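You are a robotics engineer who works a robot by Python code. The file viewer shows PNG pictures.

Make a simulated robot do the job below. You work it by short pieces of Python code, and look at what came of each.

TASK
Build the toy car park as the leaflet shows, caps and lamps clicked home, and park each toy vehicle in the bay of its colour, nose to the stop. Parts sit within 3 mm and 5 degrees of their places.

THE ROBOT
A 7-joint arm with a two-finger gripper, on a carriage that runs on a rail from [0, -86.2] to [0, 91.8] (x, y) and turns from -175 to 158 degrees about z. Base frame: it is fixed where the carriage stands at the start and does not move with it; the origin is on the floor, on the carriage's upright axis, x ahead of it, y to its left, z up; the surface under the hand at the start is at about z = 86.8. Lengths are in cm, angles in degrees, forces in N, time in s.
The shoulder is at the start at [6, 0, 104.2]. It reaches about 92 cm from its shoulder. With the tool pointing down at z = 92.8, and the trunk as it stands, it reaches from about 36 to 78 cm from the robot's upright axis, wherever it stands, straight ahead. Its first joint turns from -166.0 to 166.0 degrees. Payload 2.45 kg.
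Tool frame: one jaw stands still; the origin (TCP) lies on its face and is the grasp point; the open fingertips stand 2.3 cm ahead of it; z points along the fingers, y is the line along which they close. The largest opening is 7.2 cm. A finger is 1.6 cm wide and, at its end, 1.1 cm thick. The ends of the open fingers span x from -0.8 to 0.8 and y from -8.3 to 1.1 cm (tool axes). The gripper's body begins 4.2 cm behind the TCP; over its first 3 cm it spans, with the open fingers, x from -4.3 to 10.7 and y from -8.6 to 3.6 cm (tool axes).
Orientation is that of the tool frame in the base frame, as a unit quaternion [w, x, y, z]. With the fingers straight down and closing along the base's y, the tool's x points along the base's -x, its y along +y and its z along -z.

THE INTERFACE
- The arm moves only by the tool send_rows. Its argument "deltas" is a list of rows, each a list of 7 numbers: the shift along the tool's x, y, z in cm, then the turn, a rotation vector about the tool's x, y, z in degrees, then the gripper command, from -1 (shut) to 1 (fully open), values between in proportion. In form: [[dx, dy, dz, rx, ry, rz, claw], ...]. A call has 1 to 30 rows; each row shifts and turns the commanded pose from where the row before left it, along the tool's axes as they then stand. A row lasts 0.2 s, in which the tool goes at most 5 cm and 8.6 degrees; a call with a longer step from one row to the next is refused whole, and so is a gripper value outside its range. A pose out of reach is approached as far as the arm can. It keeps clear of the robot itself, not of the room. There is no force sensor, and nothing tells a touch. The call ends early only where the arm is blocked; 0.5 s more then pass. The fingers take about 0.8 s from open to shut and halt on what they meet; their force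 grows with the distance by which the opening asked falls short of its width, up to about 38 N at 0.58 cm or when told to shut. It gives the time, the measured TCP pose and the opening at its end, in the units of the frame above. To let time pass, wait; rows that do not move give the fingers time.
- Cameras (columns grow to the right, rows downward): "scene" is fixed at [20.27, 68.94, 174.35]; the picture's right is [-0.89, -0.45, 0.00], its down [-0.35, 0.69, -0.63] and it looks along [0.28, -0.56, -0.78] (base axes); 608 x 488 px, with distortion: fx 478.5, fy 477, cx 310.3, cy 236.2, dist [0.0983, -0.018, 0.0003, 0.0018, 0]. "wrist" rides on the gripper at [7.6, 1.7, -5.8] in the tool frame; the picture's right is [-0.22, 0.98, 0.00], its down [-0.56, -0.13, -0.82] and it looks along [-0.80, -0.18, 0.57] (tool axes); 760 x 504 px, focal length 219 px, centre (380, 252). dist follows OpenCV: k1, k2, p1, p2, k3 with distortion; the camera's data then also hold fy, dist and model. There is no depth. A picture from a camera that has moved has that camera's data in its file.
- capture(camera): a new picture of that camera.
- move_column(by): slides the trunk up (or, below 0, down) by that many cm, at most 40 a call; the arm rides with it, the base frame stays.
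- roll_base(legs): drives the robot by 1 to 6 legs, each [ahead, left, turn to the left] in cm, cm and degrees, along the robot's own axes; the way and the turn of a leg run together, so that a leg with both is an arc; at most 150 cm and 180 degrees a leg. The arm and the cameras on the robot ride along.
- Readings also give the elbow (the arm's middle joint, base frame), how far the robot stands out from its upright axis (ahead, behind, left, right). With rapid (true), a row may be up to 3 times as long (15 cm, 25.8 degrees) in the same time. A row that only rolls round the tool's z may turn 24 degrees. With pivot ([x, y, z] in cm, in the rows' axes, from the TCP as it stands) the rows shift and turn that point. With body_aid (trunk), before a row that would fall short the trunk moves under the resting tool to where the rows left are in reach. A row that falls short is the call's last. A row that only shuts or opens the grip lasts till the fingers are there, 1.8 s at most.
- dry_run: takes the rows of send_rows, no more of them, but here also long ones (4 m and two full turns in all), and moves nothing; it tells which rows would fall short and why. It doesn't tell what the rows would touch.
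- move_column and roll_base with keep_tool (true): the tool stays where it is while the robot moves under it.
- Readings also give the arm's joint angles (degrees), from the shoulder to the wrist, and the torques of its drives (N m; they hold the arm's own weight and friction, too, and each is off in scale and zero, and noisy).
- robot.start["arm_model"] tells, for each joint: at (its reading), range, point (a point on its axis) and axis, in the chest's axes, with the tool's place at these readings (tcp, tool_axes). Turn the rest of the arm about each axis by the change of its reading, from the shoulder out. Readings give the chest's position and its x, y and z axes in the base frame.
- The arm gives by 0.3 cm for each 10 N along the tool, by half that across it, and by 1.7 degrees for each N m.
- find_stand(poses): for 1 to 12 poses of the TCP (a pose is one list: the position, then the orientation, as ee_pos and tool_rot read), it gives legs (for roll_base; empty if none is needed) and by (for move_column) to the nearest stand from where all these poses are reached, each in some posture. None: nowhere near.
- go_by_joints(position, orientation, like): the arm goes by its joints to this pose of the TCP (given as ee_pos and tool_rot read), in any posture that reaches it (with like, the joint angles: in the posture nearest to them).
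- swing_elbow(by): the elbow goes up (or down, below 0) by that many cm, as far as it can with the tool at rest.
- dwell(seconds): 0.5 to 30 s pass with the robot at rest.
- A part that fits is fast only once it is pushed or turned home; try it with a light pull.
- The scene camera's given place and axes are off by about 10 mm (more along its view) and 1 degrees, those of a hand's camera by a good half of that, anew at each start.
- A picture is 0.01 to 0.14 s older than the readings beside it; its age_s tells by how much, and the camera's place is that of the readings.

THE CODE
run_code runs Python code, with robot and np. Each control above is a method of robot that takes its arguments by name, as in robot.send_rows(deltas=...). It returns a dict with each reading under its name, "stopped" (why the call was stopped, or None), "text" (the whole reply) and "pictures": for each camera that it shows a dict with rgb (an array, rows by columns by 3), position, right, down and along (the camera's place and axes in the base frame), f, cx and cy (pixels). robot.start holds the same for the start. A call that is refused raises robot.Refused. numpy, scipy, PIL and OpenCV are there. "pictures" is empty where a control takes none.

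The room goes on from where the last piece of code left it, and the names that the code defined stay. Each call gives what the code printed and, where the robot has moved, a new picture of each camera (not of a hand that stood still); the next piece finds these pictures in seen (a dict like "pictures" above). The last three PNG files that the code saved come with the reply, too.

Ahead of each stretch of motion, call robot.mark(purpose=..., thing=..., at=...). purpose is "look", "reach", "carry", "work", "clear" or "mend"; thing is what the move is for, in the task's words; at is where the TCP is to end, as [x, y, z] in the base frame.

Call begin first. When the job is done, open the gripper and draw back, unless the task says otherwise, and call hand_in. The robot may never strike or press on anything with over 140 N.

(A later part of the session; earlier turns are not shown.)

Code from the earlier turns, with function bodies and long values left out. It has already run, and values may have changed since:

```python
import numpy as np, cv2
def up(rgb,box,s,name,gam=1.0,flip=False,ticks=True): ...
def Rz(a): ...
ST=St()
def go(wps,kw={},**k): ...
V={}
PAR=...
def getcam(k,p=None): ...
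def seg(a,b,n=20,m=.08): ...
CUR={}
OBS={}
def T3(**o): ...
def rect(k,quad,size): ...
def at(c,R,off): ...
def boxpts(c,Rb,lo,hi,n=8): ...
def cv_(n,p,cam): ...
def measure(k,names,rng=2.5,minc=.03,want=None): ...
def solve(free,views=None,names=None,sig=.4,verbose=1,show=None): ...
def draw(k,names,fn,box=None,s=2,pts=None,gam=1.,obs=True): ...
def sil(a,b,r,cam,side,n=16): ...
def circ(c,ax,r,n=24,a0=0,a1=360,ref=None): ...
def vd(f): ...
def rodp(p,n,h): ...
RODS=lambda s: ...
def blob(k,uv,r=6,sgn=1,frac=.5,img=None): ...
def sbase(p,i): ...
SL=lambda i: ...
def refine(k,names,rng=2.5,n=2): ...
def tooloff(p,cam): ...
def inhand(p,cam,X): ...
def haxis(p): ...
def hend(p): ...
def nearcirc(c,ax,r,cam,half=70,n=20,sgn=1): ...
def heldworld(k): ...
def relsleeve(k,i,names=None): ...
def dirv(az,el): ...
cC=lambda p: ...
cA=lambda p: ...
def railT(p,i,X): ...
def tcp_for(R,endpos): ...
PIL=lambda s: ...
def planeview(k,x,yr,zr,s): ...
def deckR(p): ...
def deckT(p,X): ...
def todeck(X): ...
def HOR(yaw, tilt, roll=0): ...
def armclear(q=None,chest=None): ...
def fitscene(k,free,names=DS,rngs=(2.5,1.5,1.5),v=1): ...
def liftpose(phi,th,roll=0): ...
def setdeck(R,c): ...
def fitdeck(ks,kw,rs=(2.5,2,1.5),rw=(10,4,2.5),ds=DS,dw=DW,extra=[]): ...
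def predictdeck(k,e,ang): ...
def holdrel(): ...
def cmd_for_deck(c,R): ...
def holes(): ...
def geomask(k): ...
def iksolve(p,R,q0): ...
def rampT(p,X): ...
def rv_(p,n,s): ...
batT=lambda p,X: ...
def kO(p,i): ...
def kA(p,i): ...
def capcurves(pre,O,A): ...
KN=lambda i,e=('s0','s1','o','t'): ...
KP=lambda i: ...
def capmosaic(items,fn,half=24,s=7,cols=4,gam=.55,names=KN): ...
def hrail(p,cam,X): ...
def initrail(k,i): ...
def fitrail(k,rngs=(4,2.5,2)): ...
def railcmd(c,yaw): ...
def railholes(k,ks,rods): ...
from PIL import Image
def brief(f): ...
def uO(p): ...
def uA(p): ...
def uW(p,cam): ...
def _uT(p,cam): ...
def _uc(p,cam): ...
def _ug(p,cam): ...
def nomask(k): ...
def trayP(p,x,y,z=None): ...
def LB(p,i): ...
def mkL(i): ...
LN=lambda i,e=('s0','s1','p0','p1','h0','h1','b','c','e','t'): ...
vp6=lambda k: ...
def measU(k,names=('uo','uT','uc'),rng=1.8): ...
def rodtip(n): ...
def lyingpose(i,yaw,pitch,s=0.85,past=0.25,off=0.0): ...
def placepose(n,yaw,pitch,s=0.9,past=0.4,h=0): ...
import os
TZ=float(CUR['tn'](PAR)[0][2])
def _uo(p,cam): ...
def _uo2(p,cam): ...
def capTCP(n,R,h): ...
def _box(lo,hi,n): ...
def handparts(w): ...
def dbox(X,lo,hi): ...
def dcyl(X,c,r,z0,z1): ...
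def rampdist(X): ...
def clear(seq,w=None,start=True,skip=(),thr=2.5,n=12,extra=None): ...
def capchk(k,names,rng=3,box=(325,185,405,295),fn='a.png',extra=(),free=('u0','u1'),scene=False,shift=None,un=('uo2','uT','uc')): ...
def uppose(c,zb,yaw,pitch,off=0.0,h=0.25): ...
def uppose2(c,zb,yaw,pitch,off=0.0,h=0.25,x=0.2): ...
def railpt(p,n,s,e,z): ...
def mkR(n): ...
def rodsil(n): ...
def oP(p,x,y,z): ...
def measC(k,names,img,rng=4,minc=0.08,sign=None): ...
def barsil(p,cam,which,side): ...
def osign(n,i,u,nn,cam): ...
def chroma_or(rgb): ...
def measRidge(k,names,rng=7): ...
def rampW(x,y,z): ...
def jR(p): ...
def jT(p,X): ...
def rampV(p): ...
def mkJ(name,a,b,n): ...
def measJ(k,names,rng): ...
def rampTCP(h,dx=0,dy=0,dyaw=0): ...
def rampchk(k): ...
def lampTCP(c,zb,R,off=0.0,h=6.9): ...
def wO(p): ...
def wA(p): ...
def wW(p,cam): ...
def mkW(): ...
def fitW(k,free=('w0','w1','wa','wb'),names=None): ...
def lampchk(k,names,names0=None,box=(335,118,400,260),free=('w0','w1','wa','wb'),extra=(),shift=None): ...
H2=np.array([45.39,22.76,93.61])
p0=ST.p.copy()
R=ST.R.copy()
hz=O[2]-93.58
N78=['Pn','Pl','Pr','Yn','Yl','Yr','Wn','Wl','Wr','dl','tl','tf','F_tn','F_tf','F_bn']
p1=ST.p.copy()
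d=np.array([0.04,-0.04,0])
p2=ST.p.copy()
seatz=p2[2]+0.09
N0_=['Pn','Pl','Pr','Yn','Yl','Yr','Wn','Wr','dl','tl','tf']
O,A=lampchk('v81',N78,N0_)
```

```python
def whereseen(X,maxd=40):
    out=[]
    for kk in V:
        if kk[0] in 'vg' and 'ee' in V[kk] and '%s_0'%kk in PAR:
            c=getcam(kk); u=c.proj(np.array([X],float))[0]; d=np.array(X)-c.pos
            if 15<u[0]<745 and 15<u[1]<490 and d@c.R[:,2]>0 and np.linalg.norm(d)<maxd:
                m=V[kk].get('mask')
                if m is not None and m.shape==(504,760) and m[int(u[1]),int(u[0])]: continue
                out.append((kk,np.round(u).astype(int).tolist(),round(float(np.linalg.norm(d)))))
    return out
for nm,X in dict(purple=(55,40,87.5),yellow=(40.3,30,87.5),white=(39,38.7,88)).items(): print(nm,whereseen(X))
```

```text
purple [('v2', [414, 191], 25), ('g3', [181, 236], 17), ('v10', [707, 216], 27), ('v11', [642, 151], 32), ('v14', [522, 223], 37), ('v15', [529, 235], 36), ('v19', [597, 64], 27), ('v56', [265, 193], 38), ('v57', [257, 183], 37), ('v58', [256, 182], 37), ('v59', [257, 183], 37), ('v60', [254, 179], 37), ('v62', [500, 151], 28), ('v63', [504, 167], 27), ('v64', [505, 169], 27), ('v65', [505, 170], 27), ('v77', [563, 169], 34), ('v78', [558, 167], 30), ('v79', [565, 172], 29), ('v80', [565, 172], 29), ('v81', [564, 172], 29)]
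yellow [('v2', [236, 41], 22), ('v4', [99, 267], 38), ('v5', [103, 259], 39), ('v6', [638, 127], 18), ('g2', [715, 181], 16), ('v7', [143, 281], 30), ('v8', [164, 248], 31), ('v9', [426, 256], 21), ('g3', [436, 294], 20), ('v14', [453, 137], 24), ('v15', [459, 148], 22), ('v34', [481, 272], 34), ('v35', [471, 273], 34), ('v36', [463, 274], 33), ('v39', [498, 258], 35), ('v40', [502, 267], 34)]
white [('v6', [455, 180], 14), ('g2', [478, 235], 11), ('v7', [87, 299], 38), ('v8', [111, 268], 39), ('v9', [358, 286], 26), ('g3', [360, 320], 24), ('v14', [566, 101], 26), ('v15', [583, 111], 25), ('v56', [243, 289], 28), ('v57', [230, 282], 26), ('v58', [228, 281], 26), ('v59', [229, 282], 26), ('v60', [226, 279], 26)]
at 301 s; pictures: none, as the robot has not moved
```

```python
def crops(items,fn,s=4,gam=.8,cols=3,names=(),pts=None):
    tiles=[]
    for kk,box in items:
        draw(kk,list(names),'_t.png',box=box,s=s,gam=gam,obs=False,pts=pts)
        im=np.array(Image.open('_t.png'))[...,:3].copy(); cv2.putText(im,kk,(5,im.shape[0]-8),0,.6,(0,255,255),1); tiles.append(im)
    os.remove('_t.png')
    H=max(t.shape[0] for t in tiles);W=max(t.shape[1] for t in tiles)
    tiles=[cv2.copyMakeBorder(t,0,H-t.shape[0],0,W-t.shape[1],cv2.BORDER_CONSTANT) for t in tiles]
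    while len(tiles)%cols: tiles.append(np.zeros_like(tiles[0]))
    Image.fromarray(np.vstack([np.hstack(tiles[i:i+cols]) for i in range(0,len(tiles),cols)])).save(fn)
crops([('v6',(560,50,740,210)),('v14',(380,60,540,210)),('v9',(360,180,520,330)),('v77',(420,0,560,130)),('v2',(150,0,330,120)),('v15',(390,70,550,230))],'a.png',s=3.2)
crops([('g2',(600,90,760,280)),('g3',(360,220,540,370))],'b.png',s=4.5,cols=2)
```

```text
at 301 s; pictures: a.png, b.png
```

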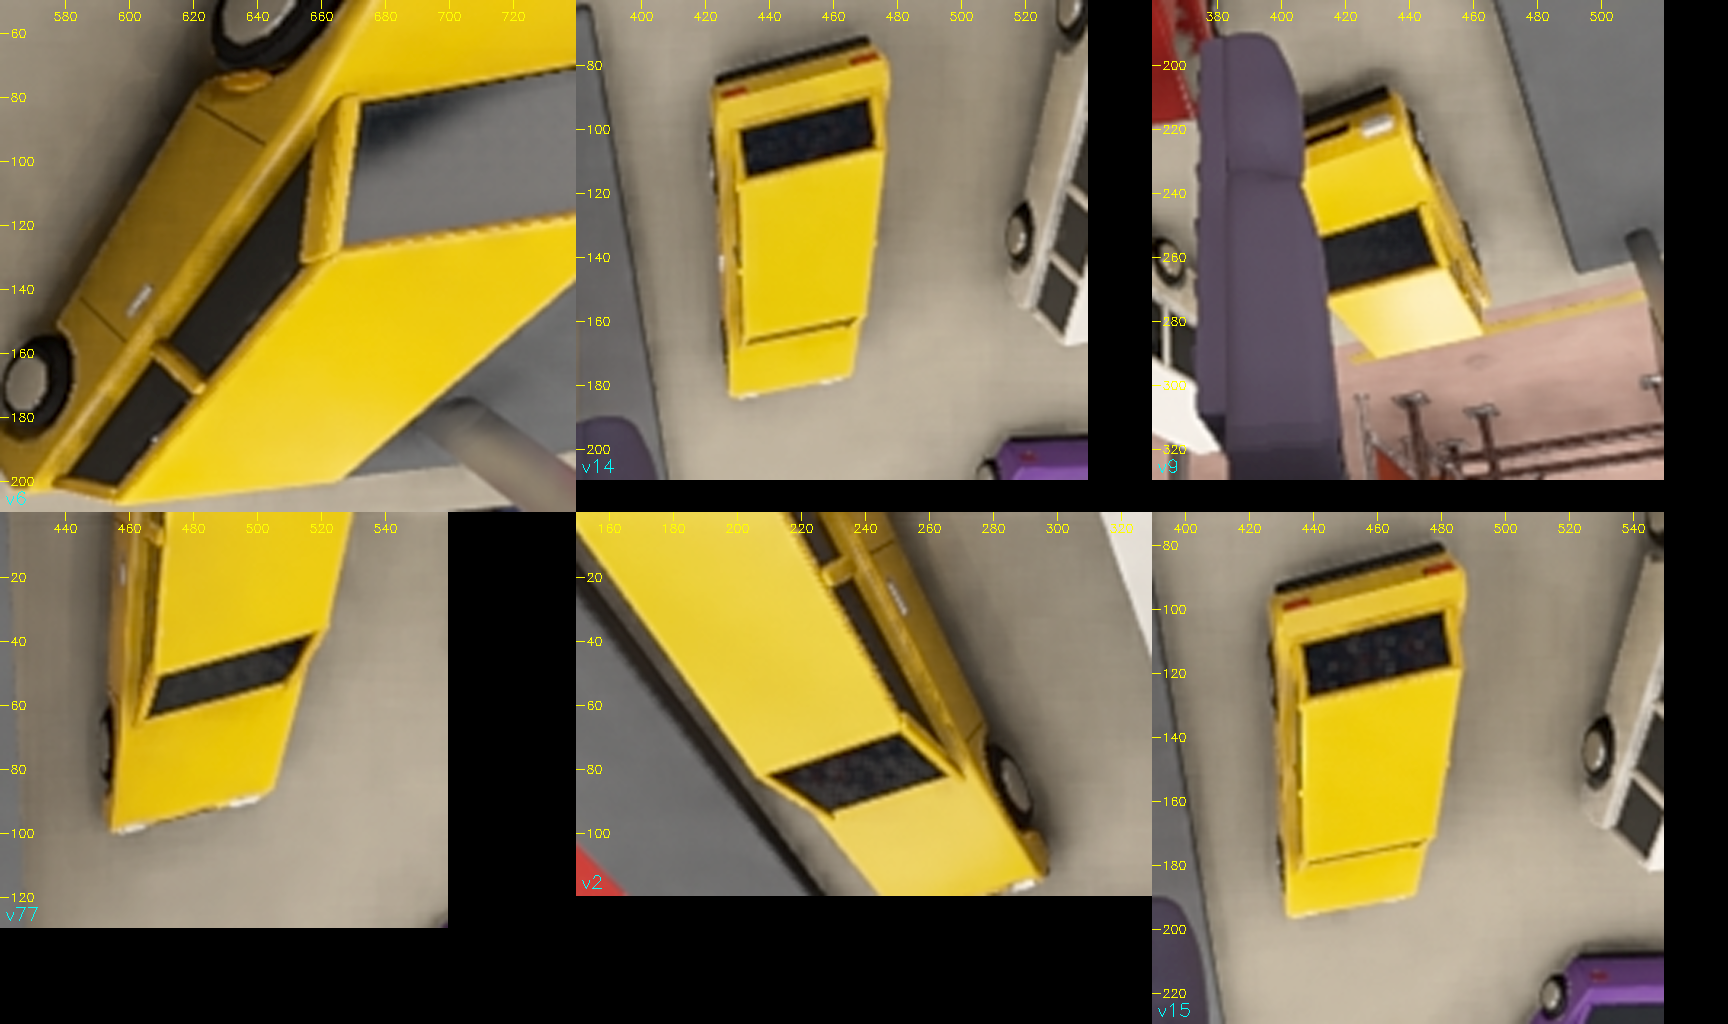

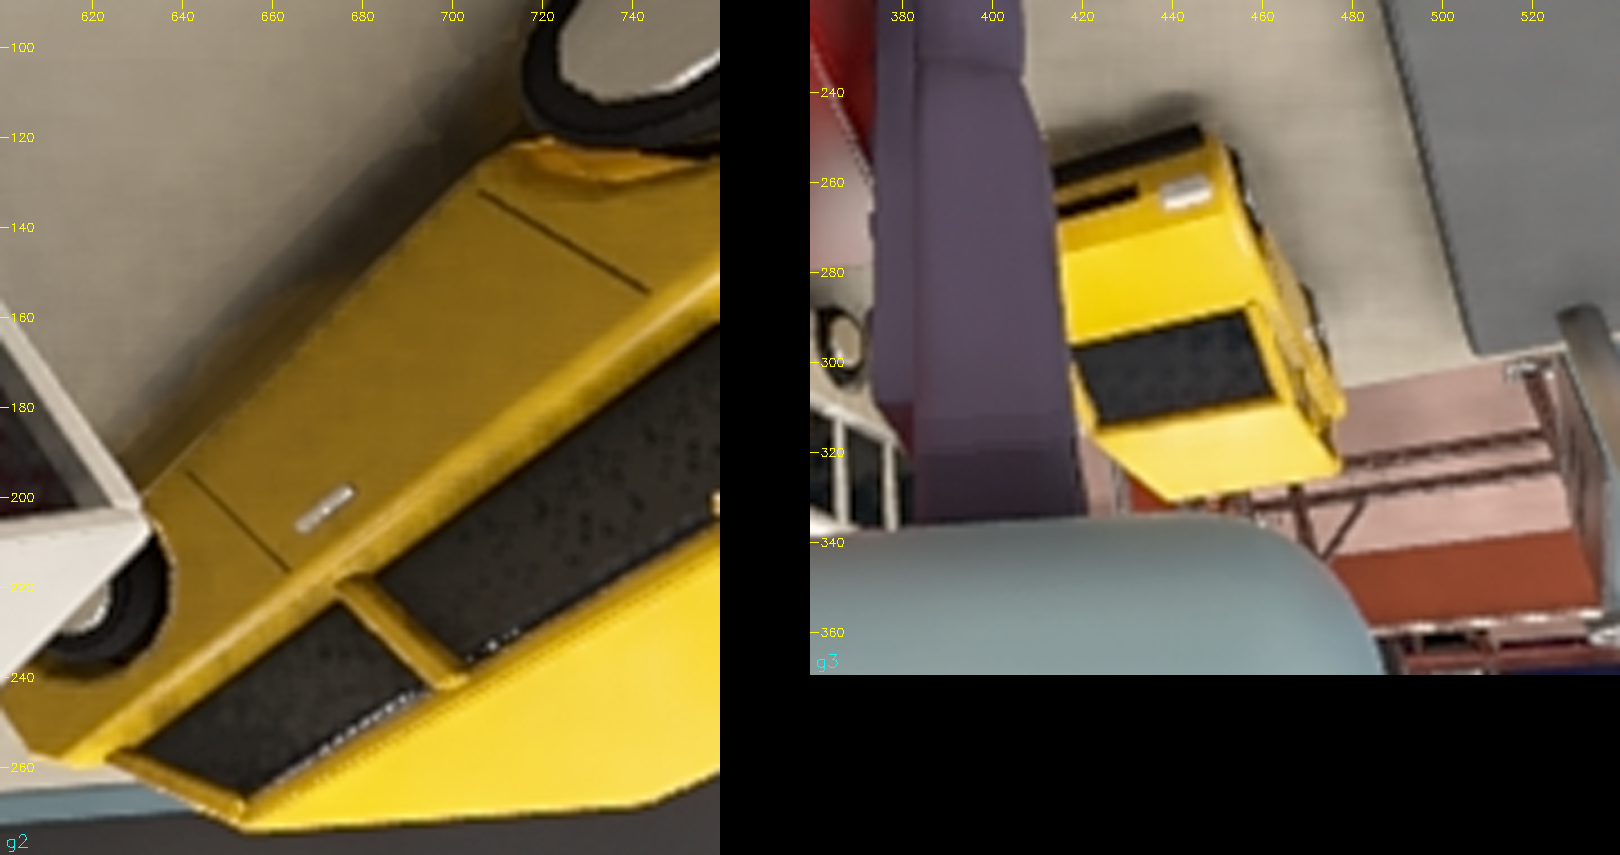

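```python
print(whereseen((55,40,88),45))
print(whereseen((40.3,30,88),30))
print(whereseen((39,38.7,88),30))
import time
p=robot.capture(camera='scene')['pictures']['scene']['rgb']
up(p,(0,0,608,488),2,'a.png')
p=robot.capture(camera='wrist')['pictures']['wrist']['rgb']
up(p,(0,0,760,504),1.6,'b.png');None
```

```text
[('v1', [681, 130], 41), ('v2', [415, 194], 25), ('g3', [177, 243], 16), ('v10', [714, 221], 27), ('v11', [646, 154], 32), ('v14', [523, 226], 37), ('v15', [531, 238], 35), ('v19', [601, 66], 26), ('v56', [263, 190], 38), ('v57', [255, 180], 37), ('v58', [254, 180], 36), ('v59', [255, 180], 37), ('v60', [252, 177], 36), ('v62', [501, 155], 28), ('v63', [505, 171], 27), ('v64', [506, 174], 27), ('v65', [506, 175], 27), ('v77', [565, 171], 34), ('v78', [560, 169], 29), ('v79', [567, 175], 29), ('v80', [567, 175], 29), ('v81', [566, 175], 29)]
[('v2', [233, 43], 21), ('v6', [646, 132], 17), ('g2', [727, 190], 16), ('v7', [139, 285], 30), ('v9', [427, 260], 21), ('g3', [437, 299], 19), ('v14', [454, 140], 24), ('v15', [461, 152], 22)]
[('v6', [455, 180], 14), ('g2', [478, 235], 11), ('v9', [358, 286], 26), ('g3', [360, 320], 24), ('v14', [566, 101], 26), ('v15', [583, 111], 25), ('v56', [243, 289], 28), ('v57', [230, 282], 26), ('v58', [228, 281], 26), ('v59', [229, 282], 26), ('v60', [226, 279], 26)]
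at 301 s; pictures: a.png, b.png
```

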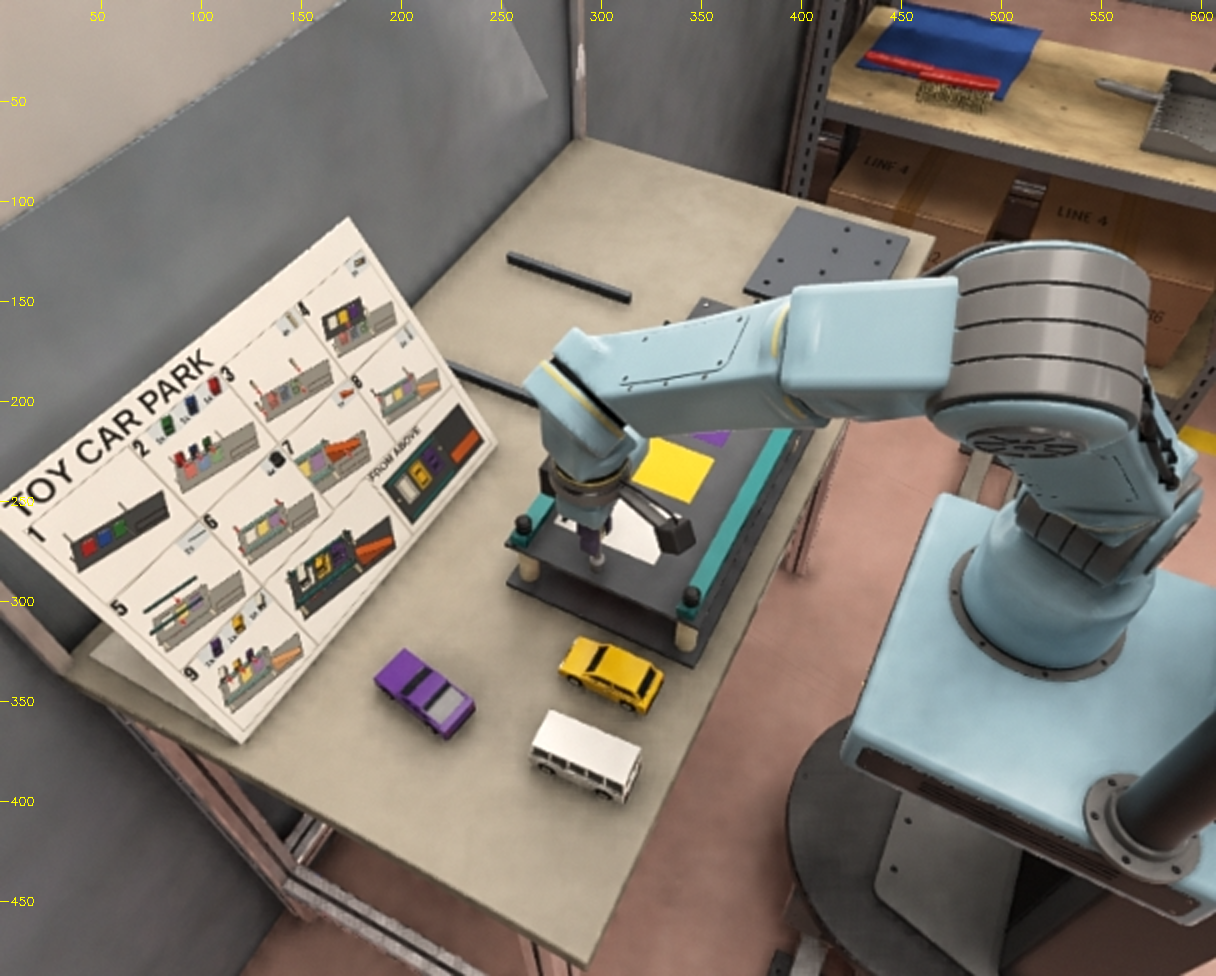

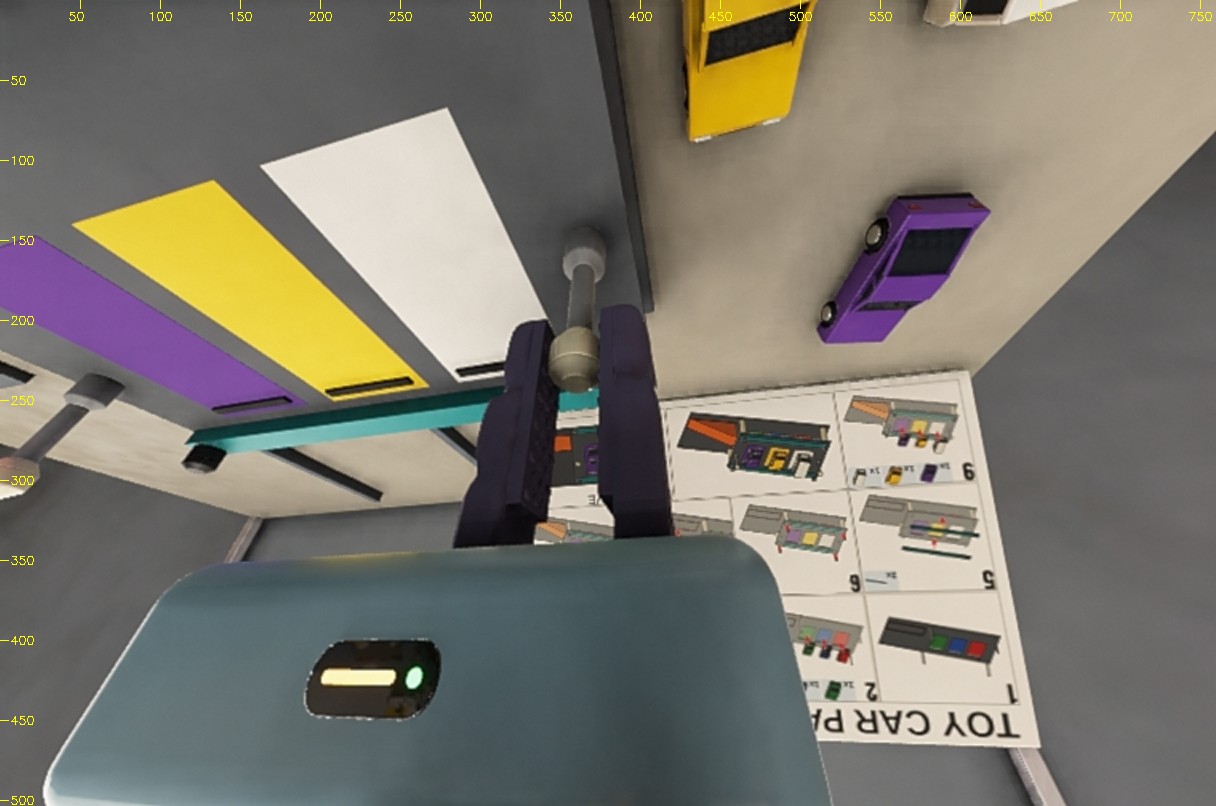

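```python
crops([('v81',(495,105,635,230)),('v65',(440,110,580,235)),('v2',(350,130,490,255)),('g3',(107,180,247,305))],'a.png',s=5,gam=.75,cols=2)
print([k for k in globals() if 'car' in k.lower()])
print([k for k in PAR if not k[0] in 'vgS'])
```

```text
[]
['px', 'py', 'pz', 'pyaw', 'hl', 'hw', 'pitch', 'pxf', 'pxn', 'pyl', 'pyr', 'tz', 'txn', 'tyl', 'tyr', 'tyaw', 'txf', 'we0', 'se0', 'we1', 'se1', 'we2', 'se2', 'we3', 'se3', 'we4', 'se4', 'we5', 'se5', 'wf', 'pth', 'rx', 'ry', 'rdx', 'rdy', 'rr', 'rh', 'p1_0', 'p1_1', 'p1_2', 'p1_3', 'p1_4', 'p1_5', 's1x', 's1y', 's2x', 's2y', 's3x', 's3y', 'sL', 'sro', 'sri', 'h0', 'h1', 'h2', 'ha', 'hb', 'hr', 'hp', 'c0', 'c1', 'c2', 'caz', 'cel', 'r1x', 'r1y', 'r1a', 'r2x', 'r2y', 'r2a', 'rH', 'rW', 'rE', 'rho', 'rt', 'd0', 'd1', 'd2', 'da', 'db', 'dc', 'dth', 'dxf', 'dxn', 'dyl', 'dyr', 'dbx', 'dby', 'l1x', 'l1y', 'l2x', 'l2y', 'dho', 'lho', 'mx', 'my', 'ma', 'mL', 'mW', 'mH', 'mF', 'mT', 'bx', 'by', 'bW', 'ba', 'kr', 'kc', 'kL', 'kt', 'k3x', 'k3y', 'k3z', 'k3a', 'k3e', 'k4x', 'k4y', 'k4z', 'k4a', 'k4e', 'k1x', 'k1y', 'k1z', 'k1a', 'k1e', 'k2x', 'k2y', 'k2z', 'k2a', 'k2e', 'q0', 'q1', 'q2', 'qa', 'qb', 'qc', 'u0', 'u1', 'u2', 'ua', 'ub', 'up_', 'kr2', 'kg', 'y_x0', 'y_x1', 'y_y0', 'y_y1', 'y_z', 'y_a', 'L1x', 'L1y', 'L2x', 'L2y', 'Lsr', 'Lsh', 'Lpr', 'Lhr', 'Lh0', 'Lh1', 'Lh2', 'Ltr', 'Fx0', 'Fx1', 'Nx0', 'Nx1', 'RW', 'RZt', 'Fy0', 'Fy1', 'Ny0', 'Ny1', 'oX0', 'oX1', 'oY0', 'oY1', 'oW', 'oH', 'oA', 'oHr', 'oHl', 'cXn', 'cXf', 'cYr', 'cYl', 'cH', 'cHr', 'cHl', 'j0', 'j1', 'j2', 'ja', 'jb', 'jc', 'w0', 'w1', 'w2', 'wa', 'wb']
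at 301 s; pictures: a.png
```

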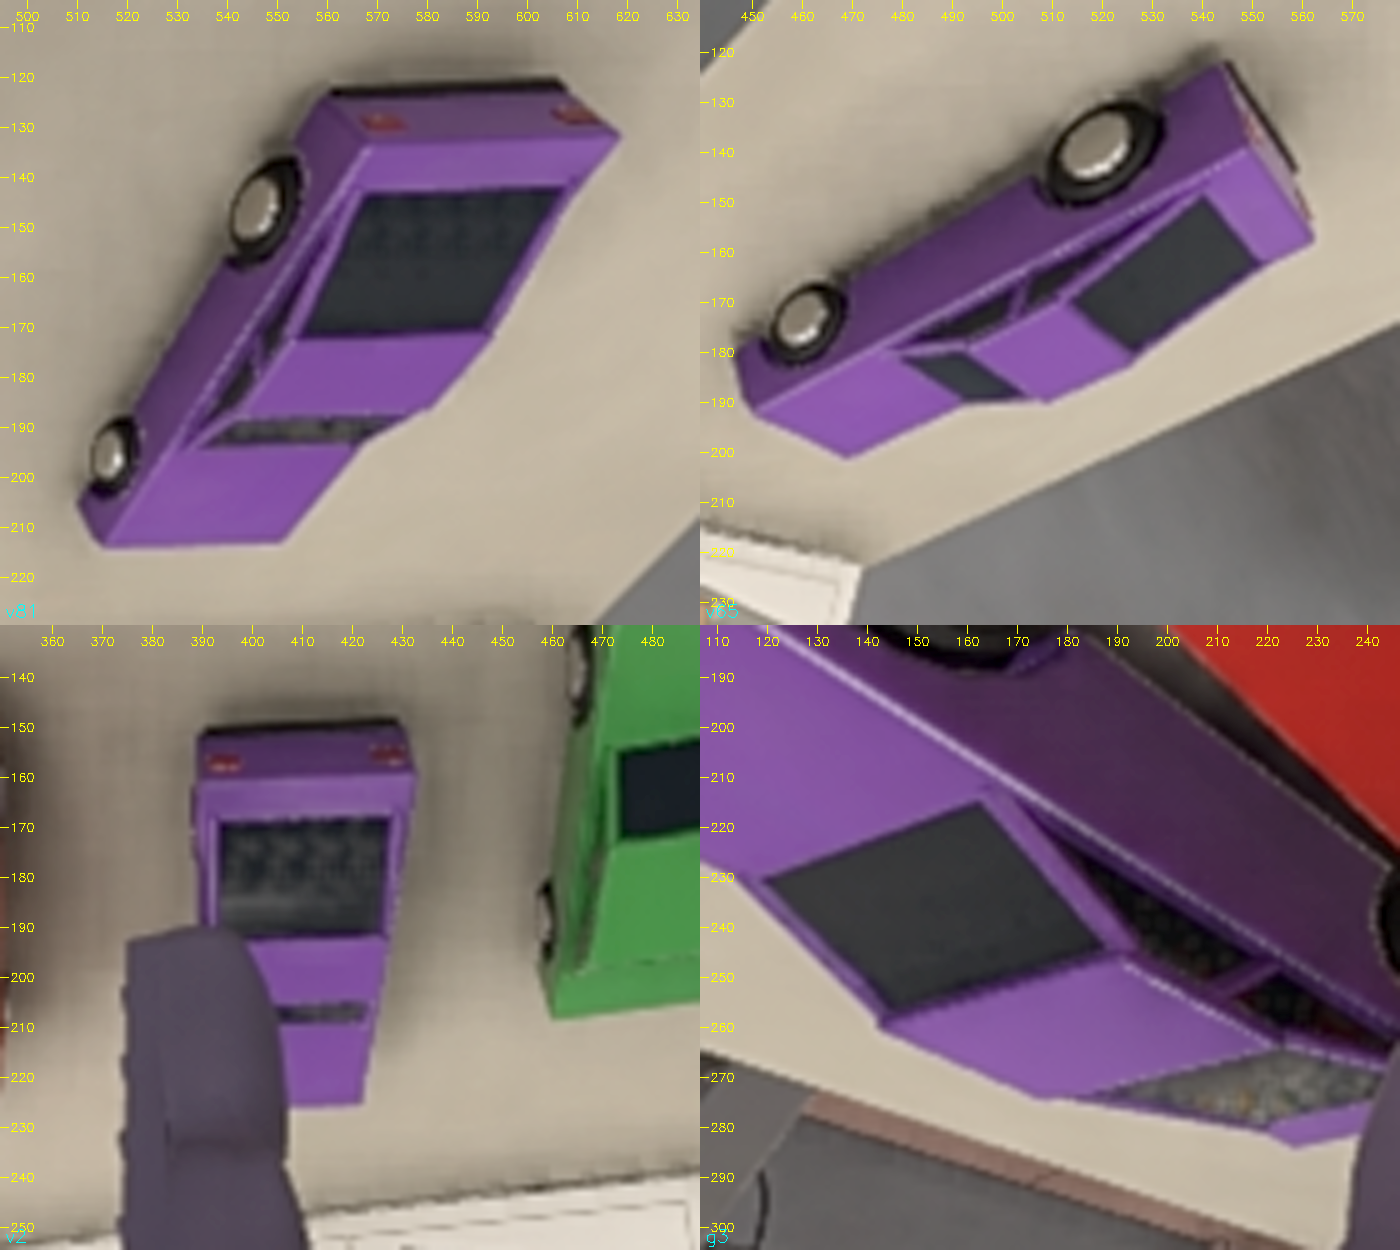

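```python
print('rear top R');a=T3(v81=(568.3,133.6),v65=(549.3,138.8),v2=(389,161.3))
print('rear top L');b=T3(v81=(618.8,131.8),v65=(562.3,157.3),v2=(432.8,158.5))
print('front top R');c=T3(v81=(515,213.8),v65=(450,192))
print('front top L');d=T3(v81=(551,213),v65=(469,201.2),v2=(422,225))
print('rear bottom R');e=T3(v81=(559.8,123.5),v65=(543.3,122),v2=(389.3,152.2))
print('front bottom R');f=T3(v81=(510,205),v65=(446.5,181))
print('rear wheel');g=T3(v81=(545.5,146),v65=(519,138.5))
print('front wheel');h=T3(v81=(516,195.3),v65=(459,173.5))
print('roof RR');T3(v81=(553,172.3),v65=(512,170.3))
print('roof RL');T3(v81=(593,171.8),v65=(526,182.8))
```

```text
rear top R
[50.35 38.05 88.36] [array([-0.1, -0.3]), array([-0.2,  0.4]), array([-0., -0.])]
rear top L
[51.08 42.   88.28] [array([ 0.3, -0.9]), array([-0.2,  0.2]), array([-0. ,  0.5])]
front top R
[59.3  36.43 88.32] [array([0., 0.]), array([ 0., -0.])]
front top L
[60.07 40.42 88.27] [array([-0.1, -0.3]), array([ 0.1, -0.1]), array([0. , 0.3])]
rear bottom R
[50.39 38.12 86.7 ] [array([-0.7,  0.1]), array([-0.3,  1.1]), array([ 0. , -0.8])]
front bottom R
[59.46 36.44 86.77] [array([0. , 0.4]), array([ 0.2, -0.5])]
rear wheel
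[52.09 37.56 86.99] [array([-0. , -0.2]), array([-0.1,  0.2])]
front wheel
[57.9  36.67 86.83] [array([0. , 0.1]), array([ 0. , -0.1])]
roof RR
[53.35 37.73 89.24] [array([0. , 0.2]), array([ 0.1, -0.2])]
roof RL
[54.01 41.13 89.28] [array([0. , 0.1]), array([ 0. , -0.1])]
at 301 s; pictures: none, as the robot has not moved
```

```python
def carpt(p,c,X):
    X=np.asarray(X,float); return X@Rz(p[c+'a']).T+[p[c+'x'],p[c+'y'],p.get(c+'z',TZ)]
def defcar(c,x,y,a,L,W,zb,zt):
    PAR.update({c+'x':x,c+'y':y,c+'a':a,c+'L':L,c+'W':W,c+'zb':zb,c+'zt':zt})
    def E(a_,b_,n=20,m=.08): return lambda p:carpt(p,c,seg([a_[0]*p[c+'L']/2,a_[1]*p[c+'W']/2,p[c+a_[2]]],[b_[0]*p[c+'L']/2,b_[1]*p[c+'W']/2,p[c+b_[2]]],n,m))
    CUR[c+'tR']=E((-1,-1,'zt'),(1,-1,'zt'));CUR[c+'tL']=E((-1,1,'zt'),(1,1,'zt'))
    CUR[c+'tB']=E((-1,-1,'zt'),(-1,1,'zt'),12);CUR[c+'tF']=E((1,-1,'zt'),(1,1,'zt'),12)
    CUR[c+'tRf']=E((.5,-1,'zt'),(1,-1,'zt'),8);CUR[c+'tLf']=E((.5,1,'zt'),(1,1,'zt'),8)
    CUR[c+'tRb']=E((-1,-1,'zt'),(-.75,-1,'zt'),5);CUR[c+'tLb']=E((-1,1,'zt'),(-.75,1,'zt'),5)
    CUR[c+'bR']=E((-.35,-1,'zb'),(.35,-1,'zb'),10);CUR[c+'bL']=E((-.35,1,'zb'),(.35,1,'zb'),10)
    for nm,(i,j) in dict(BR=(-1,-1),BL=(-1,1),FR=(1,-1),FL=(1,1)).items(): CUR[c+'v'+nm]=E((i,j,'zb'),(i,j,'zt'),6,.2)
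    return [c+s for s in 'x y a L W zb zt'.split()]
PF=defcar('Pc',55.2,39.22,-10.2,9.12,4.05,.66,2.25)
CN=lambda c,s:[c+t for t in s.split()]
allP=CN('Pc','tR tL tB tF bR vBR vBL vFR')
crops([('v81',(495,105,635,230)),('v65',(440,110,580,235)),('v2',(350,130,490,255)),('g3',(37,120,317,370))],'a.png',s=3,gam=.75,cols=2,names=allP)
crops([('v14',(400,70,530,200)),('v15',(410,80,540,210)),('v9',(360,200,490,330)),('g3',(370,235,500,365))],'b.png',s=5,gam=.9,cols=2)
crops([('v6',(540,0,760,240)),('g2',(580,70,760,310))],'c.png',s=3.5,gam=.9,cols=2)
```

```text
at 301 s; pictures: a.png, b.png, c.png
```

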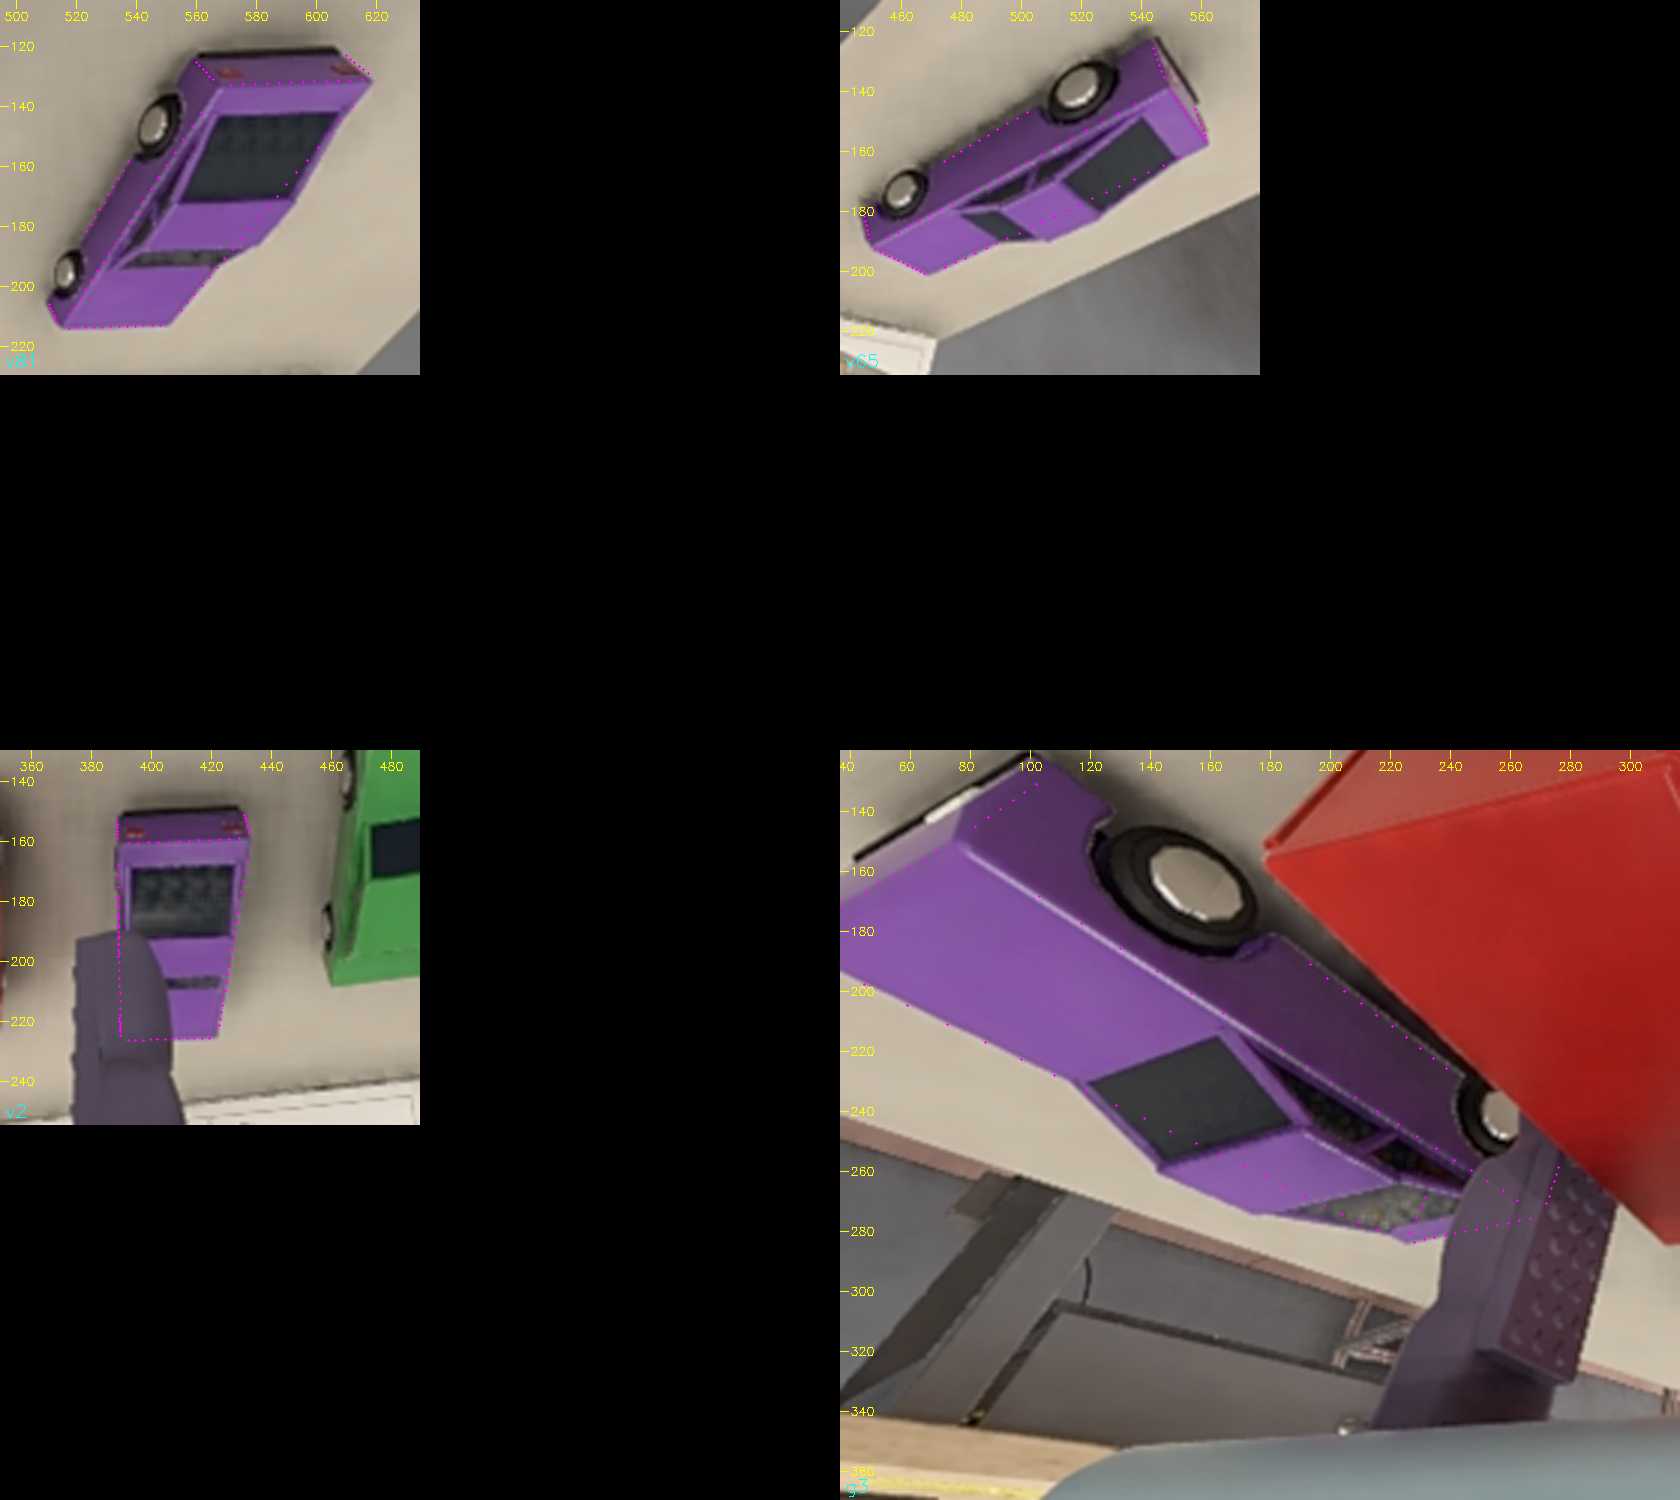

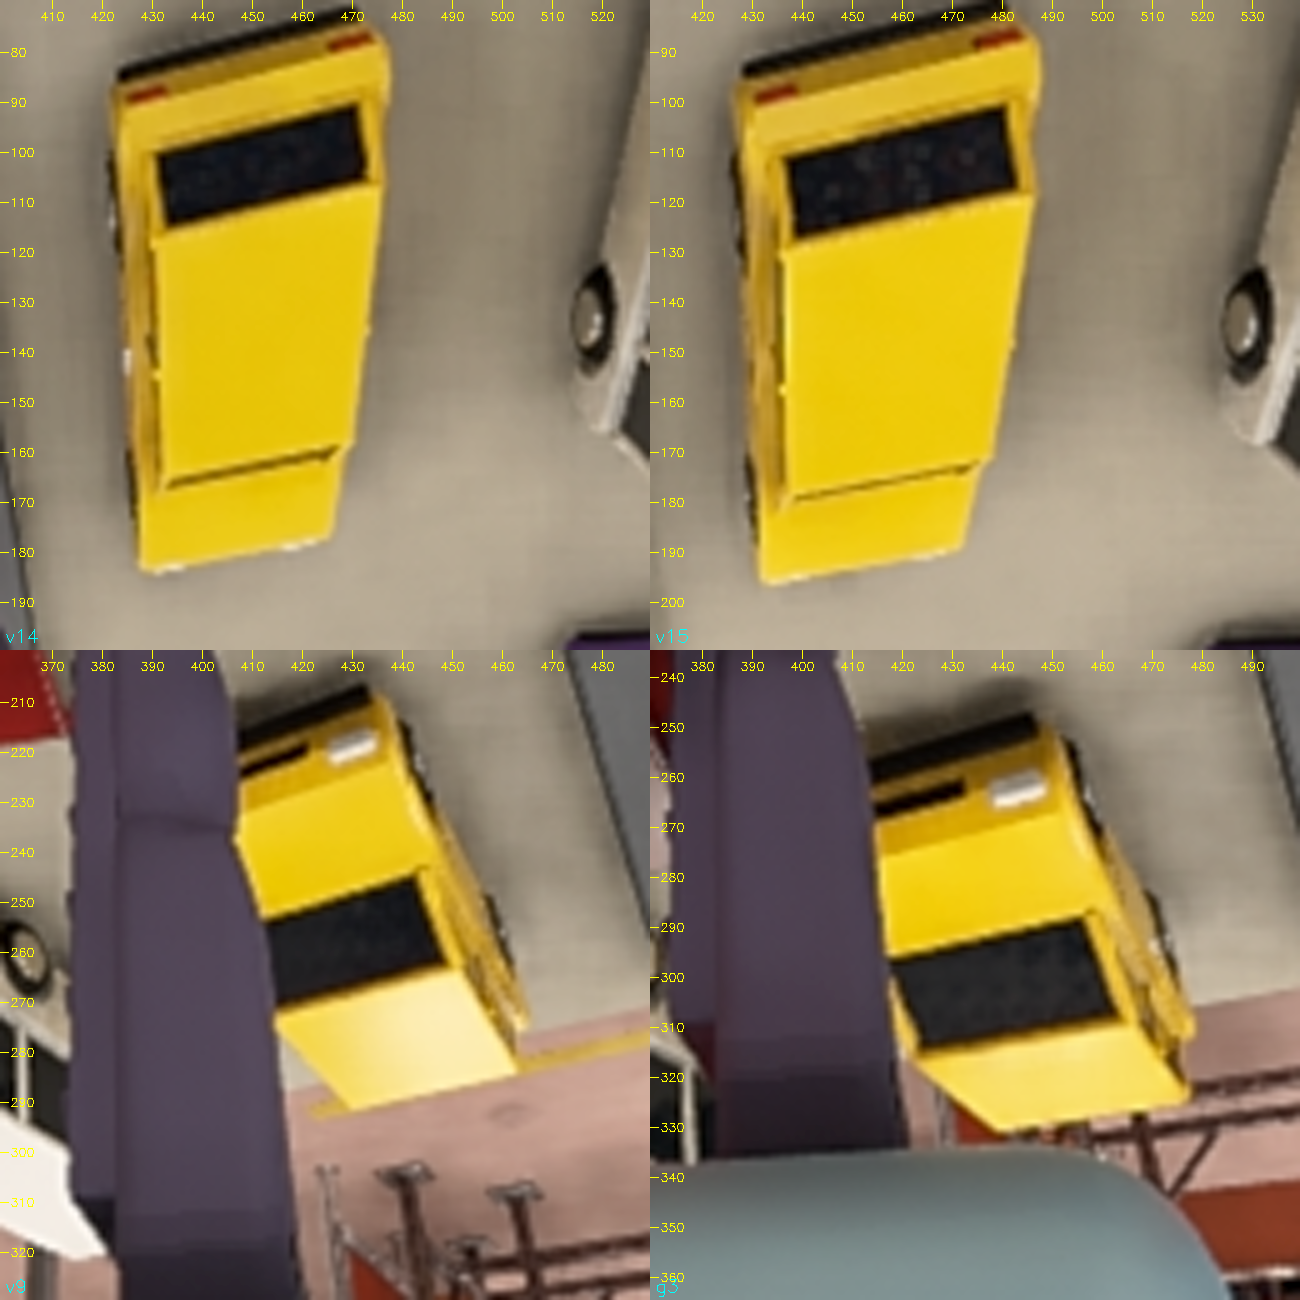

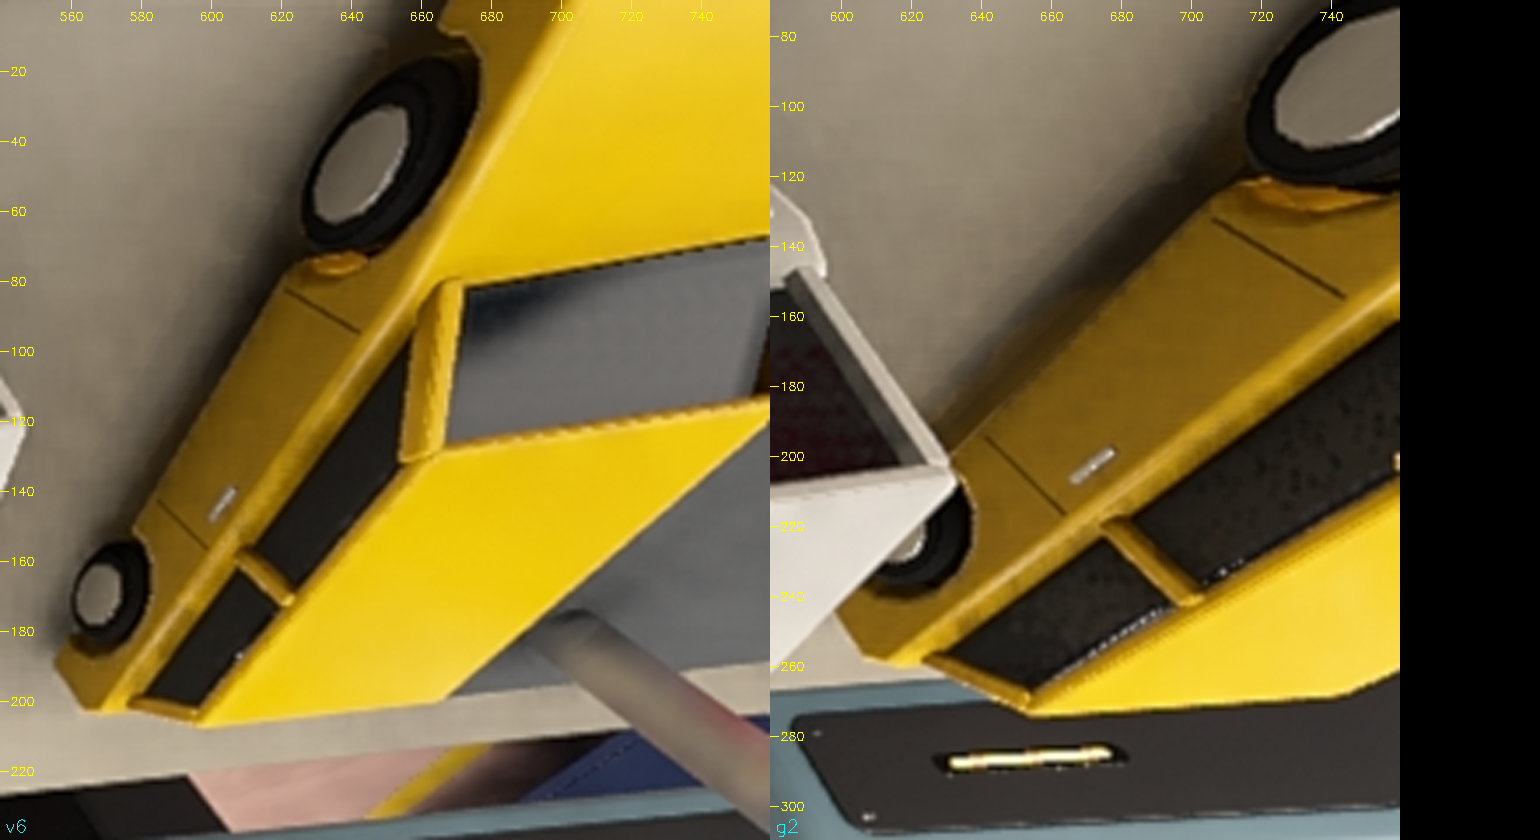

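```python
use={'v81':CN('Pc','tB tF bR vBL vFR tLf tLb'),'v65':CN('Pc','tF bR vFR tLf tLb'),'v2':CN('Pc','tB tF tLf tLb'),'g3':CN('Pc','tLf tLb tRf tRb tF tB')}
use['g3']=CN('Pc','tRf bL tF')
for it in range(2):
    for k,n in use.items(): measure(k,n,2)
    solve(PF,views=list(use),names=[n for n in CUR if n.startswith('Pc')],verbose=2*it)
print('yellow')
print('roof front L');T3(v14=(470.3,158.5),v15=(478,172),v6=(655,131.5),g3=(422,316),v9=(414.5,272))
print('roof front R');T3(v14=(431,167),v15=(436.5,180),g3=(465,309),v9=(451.5,263.5))
print('roof rear L');T3(v14=(476,106),v15=(486,109),v6=(597,207),g2=(653,274),g3=(439,331))
print('roof rear R');T3(v14=(430.5,116),v15=(436,119.5),v6=(665,200),g3=(477,324.5),v9=(463,284))
print('door front bottom');T3(v6=(621,82),g2=(706,132))
print('door front top');T3(v6=(642.5,94.5),g2=(744,155))
print('door rear bottom');T3(v6=(584.5,142),g2=(641.5,194))
print('door rear top');T3(v6=(599,156.5),g2=(664,217))
print('handle');T3(v6=(603,143.3),g2=(671.5,202.5))
```

```text
Pcx=55.23(0.01) Pcy=39.17(0.01) Pca=-10.28(0.09) PcL=9.10(0.01) PcW=4.11(0.01) Pczb=0.69(0.02) Pczt=2.28(0.01)
  v81 PctB:-0.1/12 PctF:-0.0/12 PcbR:0.6/10 PcvBL:-0.0/6 PcvFR:0.0/6 PctLf:0.0/8 PctLb:-0.0/5
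  v65 PctF:0.2/12 PcbR:-0.2/9 PcvFR:-0.7/6 PctLf:0.0/8 PctLb:0.3/5
  v2 PctB:0.7/12 PctLf:-0.0/8 PctLb:-0.1/5
  g3 PctRf:-0.0/4 PctF:0.0/12
yellow
roof front L
[41.39 31.15 89.57] [array([-0.5, -0.8]), array([-0.4, -1.3]), array([ 7.5, -2.1]), array([-0.3,  0.1]), array([-1.9,  0.7])]
roof front R
[41.49 27.7  89.68] [array([ 0.9, -0.2]), array([0.4, 0.1]), array([1.9, 0.3]), array([-0.2, -0.6])]
roof rear L
[36.86 31.06 89.59] [array([-0.8, -1.9]), array([-0.6,  6.4]), array([-2.6,  2.9]), array([-5.3, -0.9]), array([ 1.2, -0.8])]
roof rear R
[36.79 27.73 89.5 ] [array([-0.2, -2.7]), array([0.2, 5.6]), array([-5.4,  2.3]), array([ 0.7, -0.4]), array([ 0.4, -0.4])]
door front bottom
[42.41 31.98 87.26] [array([ 0.1, -0.1]), array([-0.1,  0.1])]
door front top
[42.4  31.97 88.58] [array([-0.,  0.]), array([ 0., -0.])]
door rear bottom
[39.7  31.91 87.21] [array([ 0.3, -0.2]), array([-0.5,  0.2])]
door rear top
[39.68 31.9  88.54] [array([ 0.2, -0.2]), array([-0.4,  0.2])]
handle
[40.23 31.93 88.29] [array([ 0.2, -0.2]), array([-0.4,  0.2])]
at 301 s; pictures: none, as the robot has not moved
```

```python
print('roof front L');T3(v14=(470.3,158.5),v15=(478,172),v6=(663,130),g3=(422,316),v9=(414.5,272))
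print('roof front R');T3(v14=(431,167),v15=(436.5,180),g3=(465,309),v9=(451.5,263.5))
print('roof rear L');T3(v14=(476,106),v15=(486.4,119),v6=(597,207),g2=(653,274),g3=(439,331),v9=(429.5,292))
print('roof rear R');T3(v14=(430.5,116),v15=(436.6,129.6),v6=(665,200),g3=(477,324.5),v9=(463,284))
print('headlight R');T3(v14=(434,183.5),g3=(443,262.3),v9=(430,218.8),v15=(437,196))
print('tail R');T3(v14=(429,88.5),v15=(434.5,98.3))
print('front wheel L');print(getcam('v6').proj(np.array([[43.5,32.1,87.0],[38,32,87]])))
print('rear wheel L');T3(v6=(567,169),g2=(616,221))
YF=defcar('Yc',40.1,29.7,1,9.1,4.2,.7,2.6)
allY=CN('Yc','tR tL tB tF bR bL vBR vBL vFR vFL')
crops([('v14',(400,70,530,200)),('v81',(410,0,540,130)),('v9',(360,200,490,330)),('g3',(370,235,500,365))],'a.png',s=5,gam=.9,cols=2,names=allY)
crops([('v6',(540,0,760,240)),('g2',(580,70,760,310))],'b.png',s=3.5,gam=.9,cols=2,names=allY)
print([ (k,[n for (kk,n) in OBS if kk==k]) for k in ['v6','g2','v9','g3','v14','v15']])
```

```text
roof front L
[41.42 31.11 89.61] [array([-0.9, -0.2]), array([-0.8, -0.7]), array([ 1.9, -1.2]), array([0. , 0.4]), array([-1.6,  0.8])]
roof front R
[41.49 27.7  89.68] [array([ 0.9, -0.2]), array([0.4, 0.1]), array([1.9, 0.3]), array([-0.2, -0.6])]
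roof rear L
[37.05 31.11 89.69] [array([-0. ,  1.3]), array([-0.3, -0.2]), array([-0.4,  1.8]), array([-1.6, -1. ]), array([ 0.2, -0.2]), array([ 0. , -0.3])]
roof rear R
[37.02 27.75 89.61] [array([0.2, 1. ]), array([ 0. , -0.7]), array([-0.7,  0.5]), array([0.3, 0.1]), array([-0. , -0.3])]
headlight R
[45.18 28.01 87.66] [array([-0.9,  0.3]), array([-0.1,  0.3]), array([-0.7,  0.1]), array([ 0.3, -0.3])]
tail R
[35.7  27.88 87.89] [array([-0.1,  0.1]), array([ 0.1, -0.1])]
front wheel L
[[633.47  47.42]
 [564.51 167.59]]
rear wheel L
[38.31 32.19 87.48] [array([ 0.8, -0.5]), array([-1.1,  0.5])]
[('v6', []), ('g2', []), ('v9', ['rf', 'rl', 'rn', 'plb', 'pn', 'rodB0', 'rodB1', 'rodD0', 'rodD1', 'tipB']), ('g3', ['PctRf', 'PctF']), ('v14', ['rn', 'bn', 'gn', 'gr', 'plb', 'pf', 'pnb', 'tn', 'tl', 'rodA0', 'rodA1', 'rodC0', 'rodC1', 'rodD0', 'rodD1', 'hs0', 'hs1', 'hend', 'htop']), ('v15', ['rn', 'bn', 'gn', 'gr', 'plb', 'pf', 'pnb', 'tn', 'tl', 'rodA0', 'rodA1', 'rodC0', 'rodC1', 'rodD0', 'rodD1', 'hs0', 'hs1', 'hend', 'htop'])]
at 301 s; pictures: a.png, b.png
```

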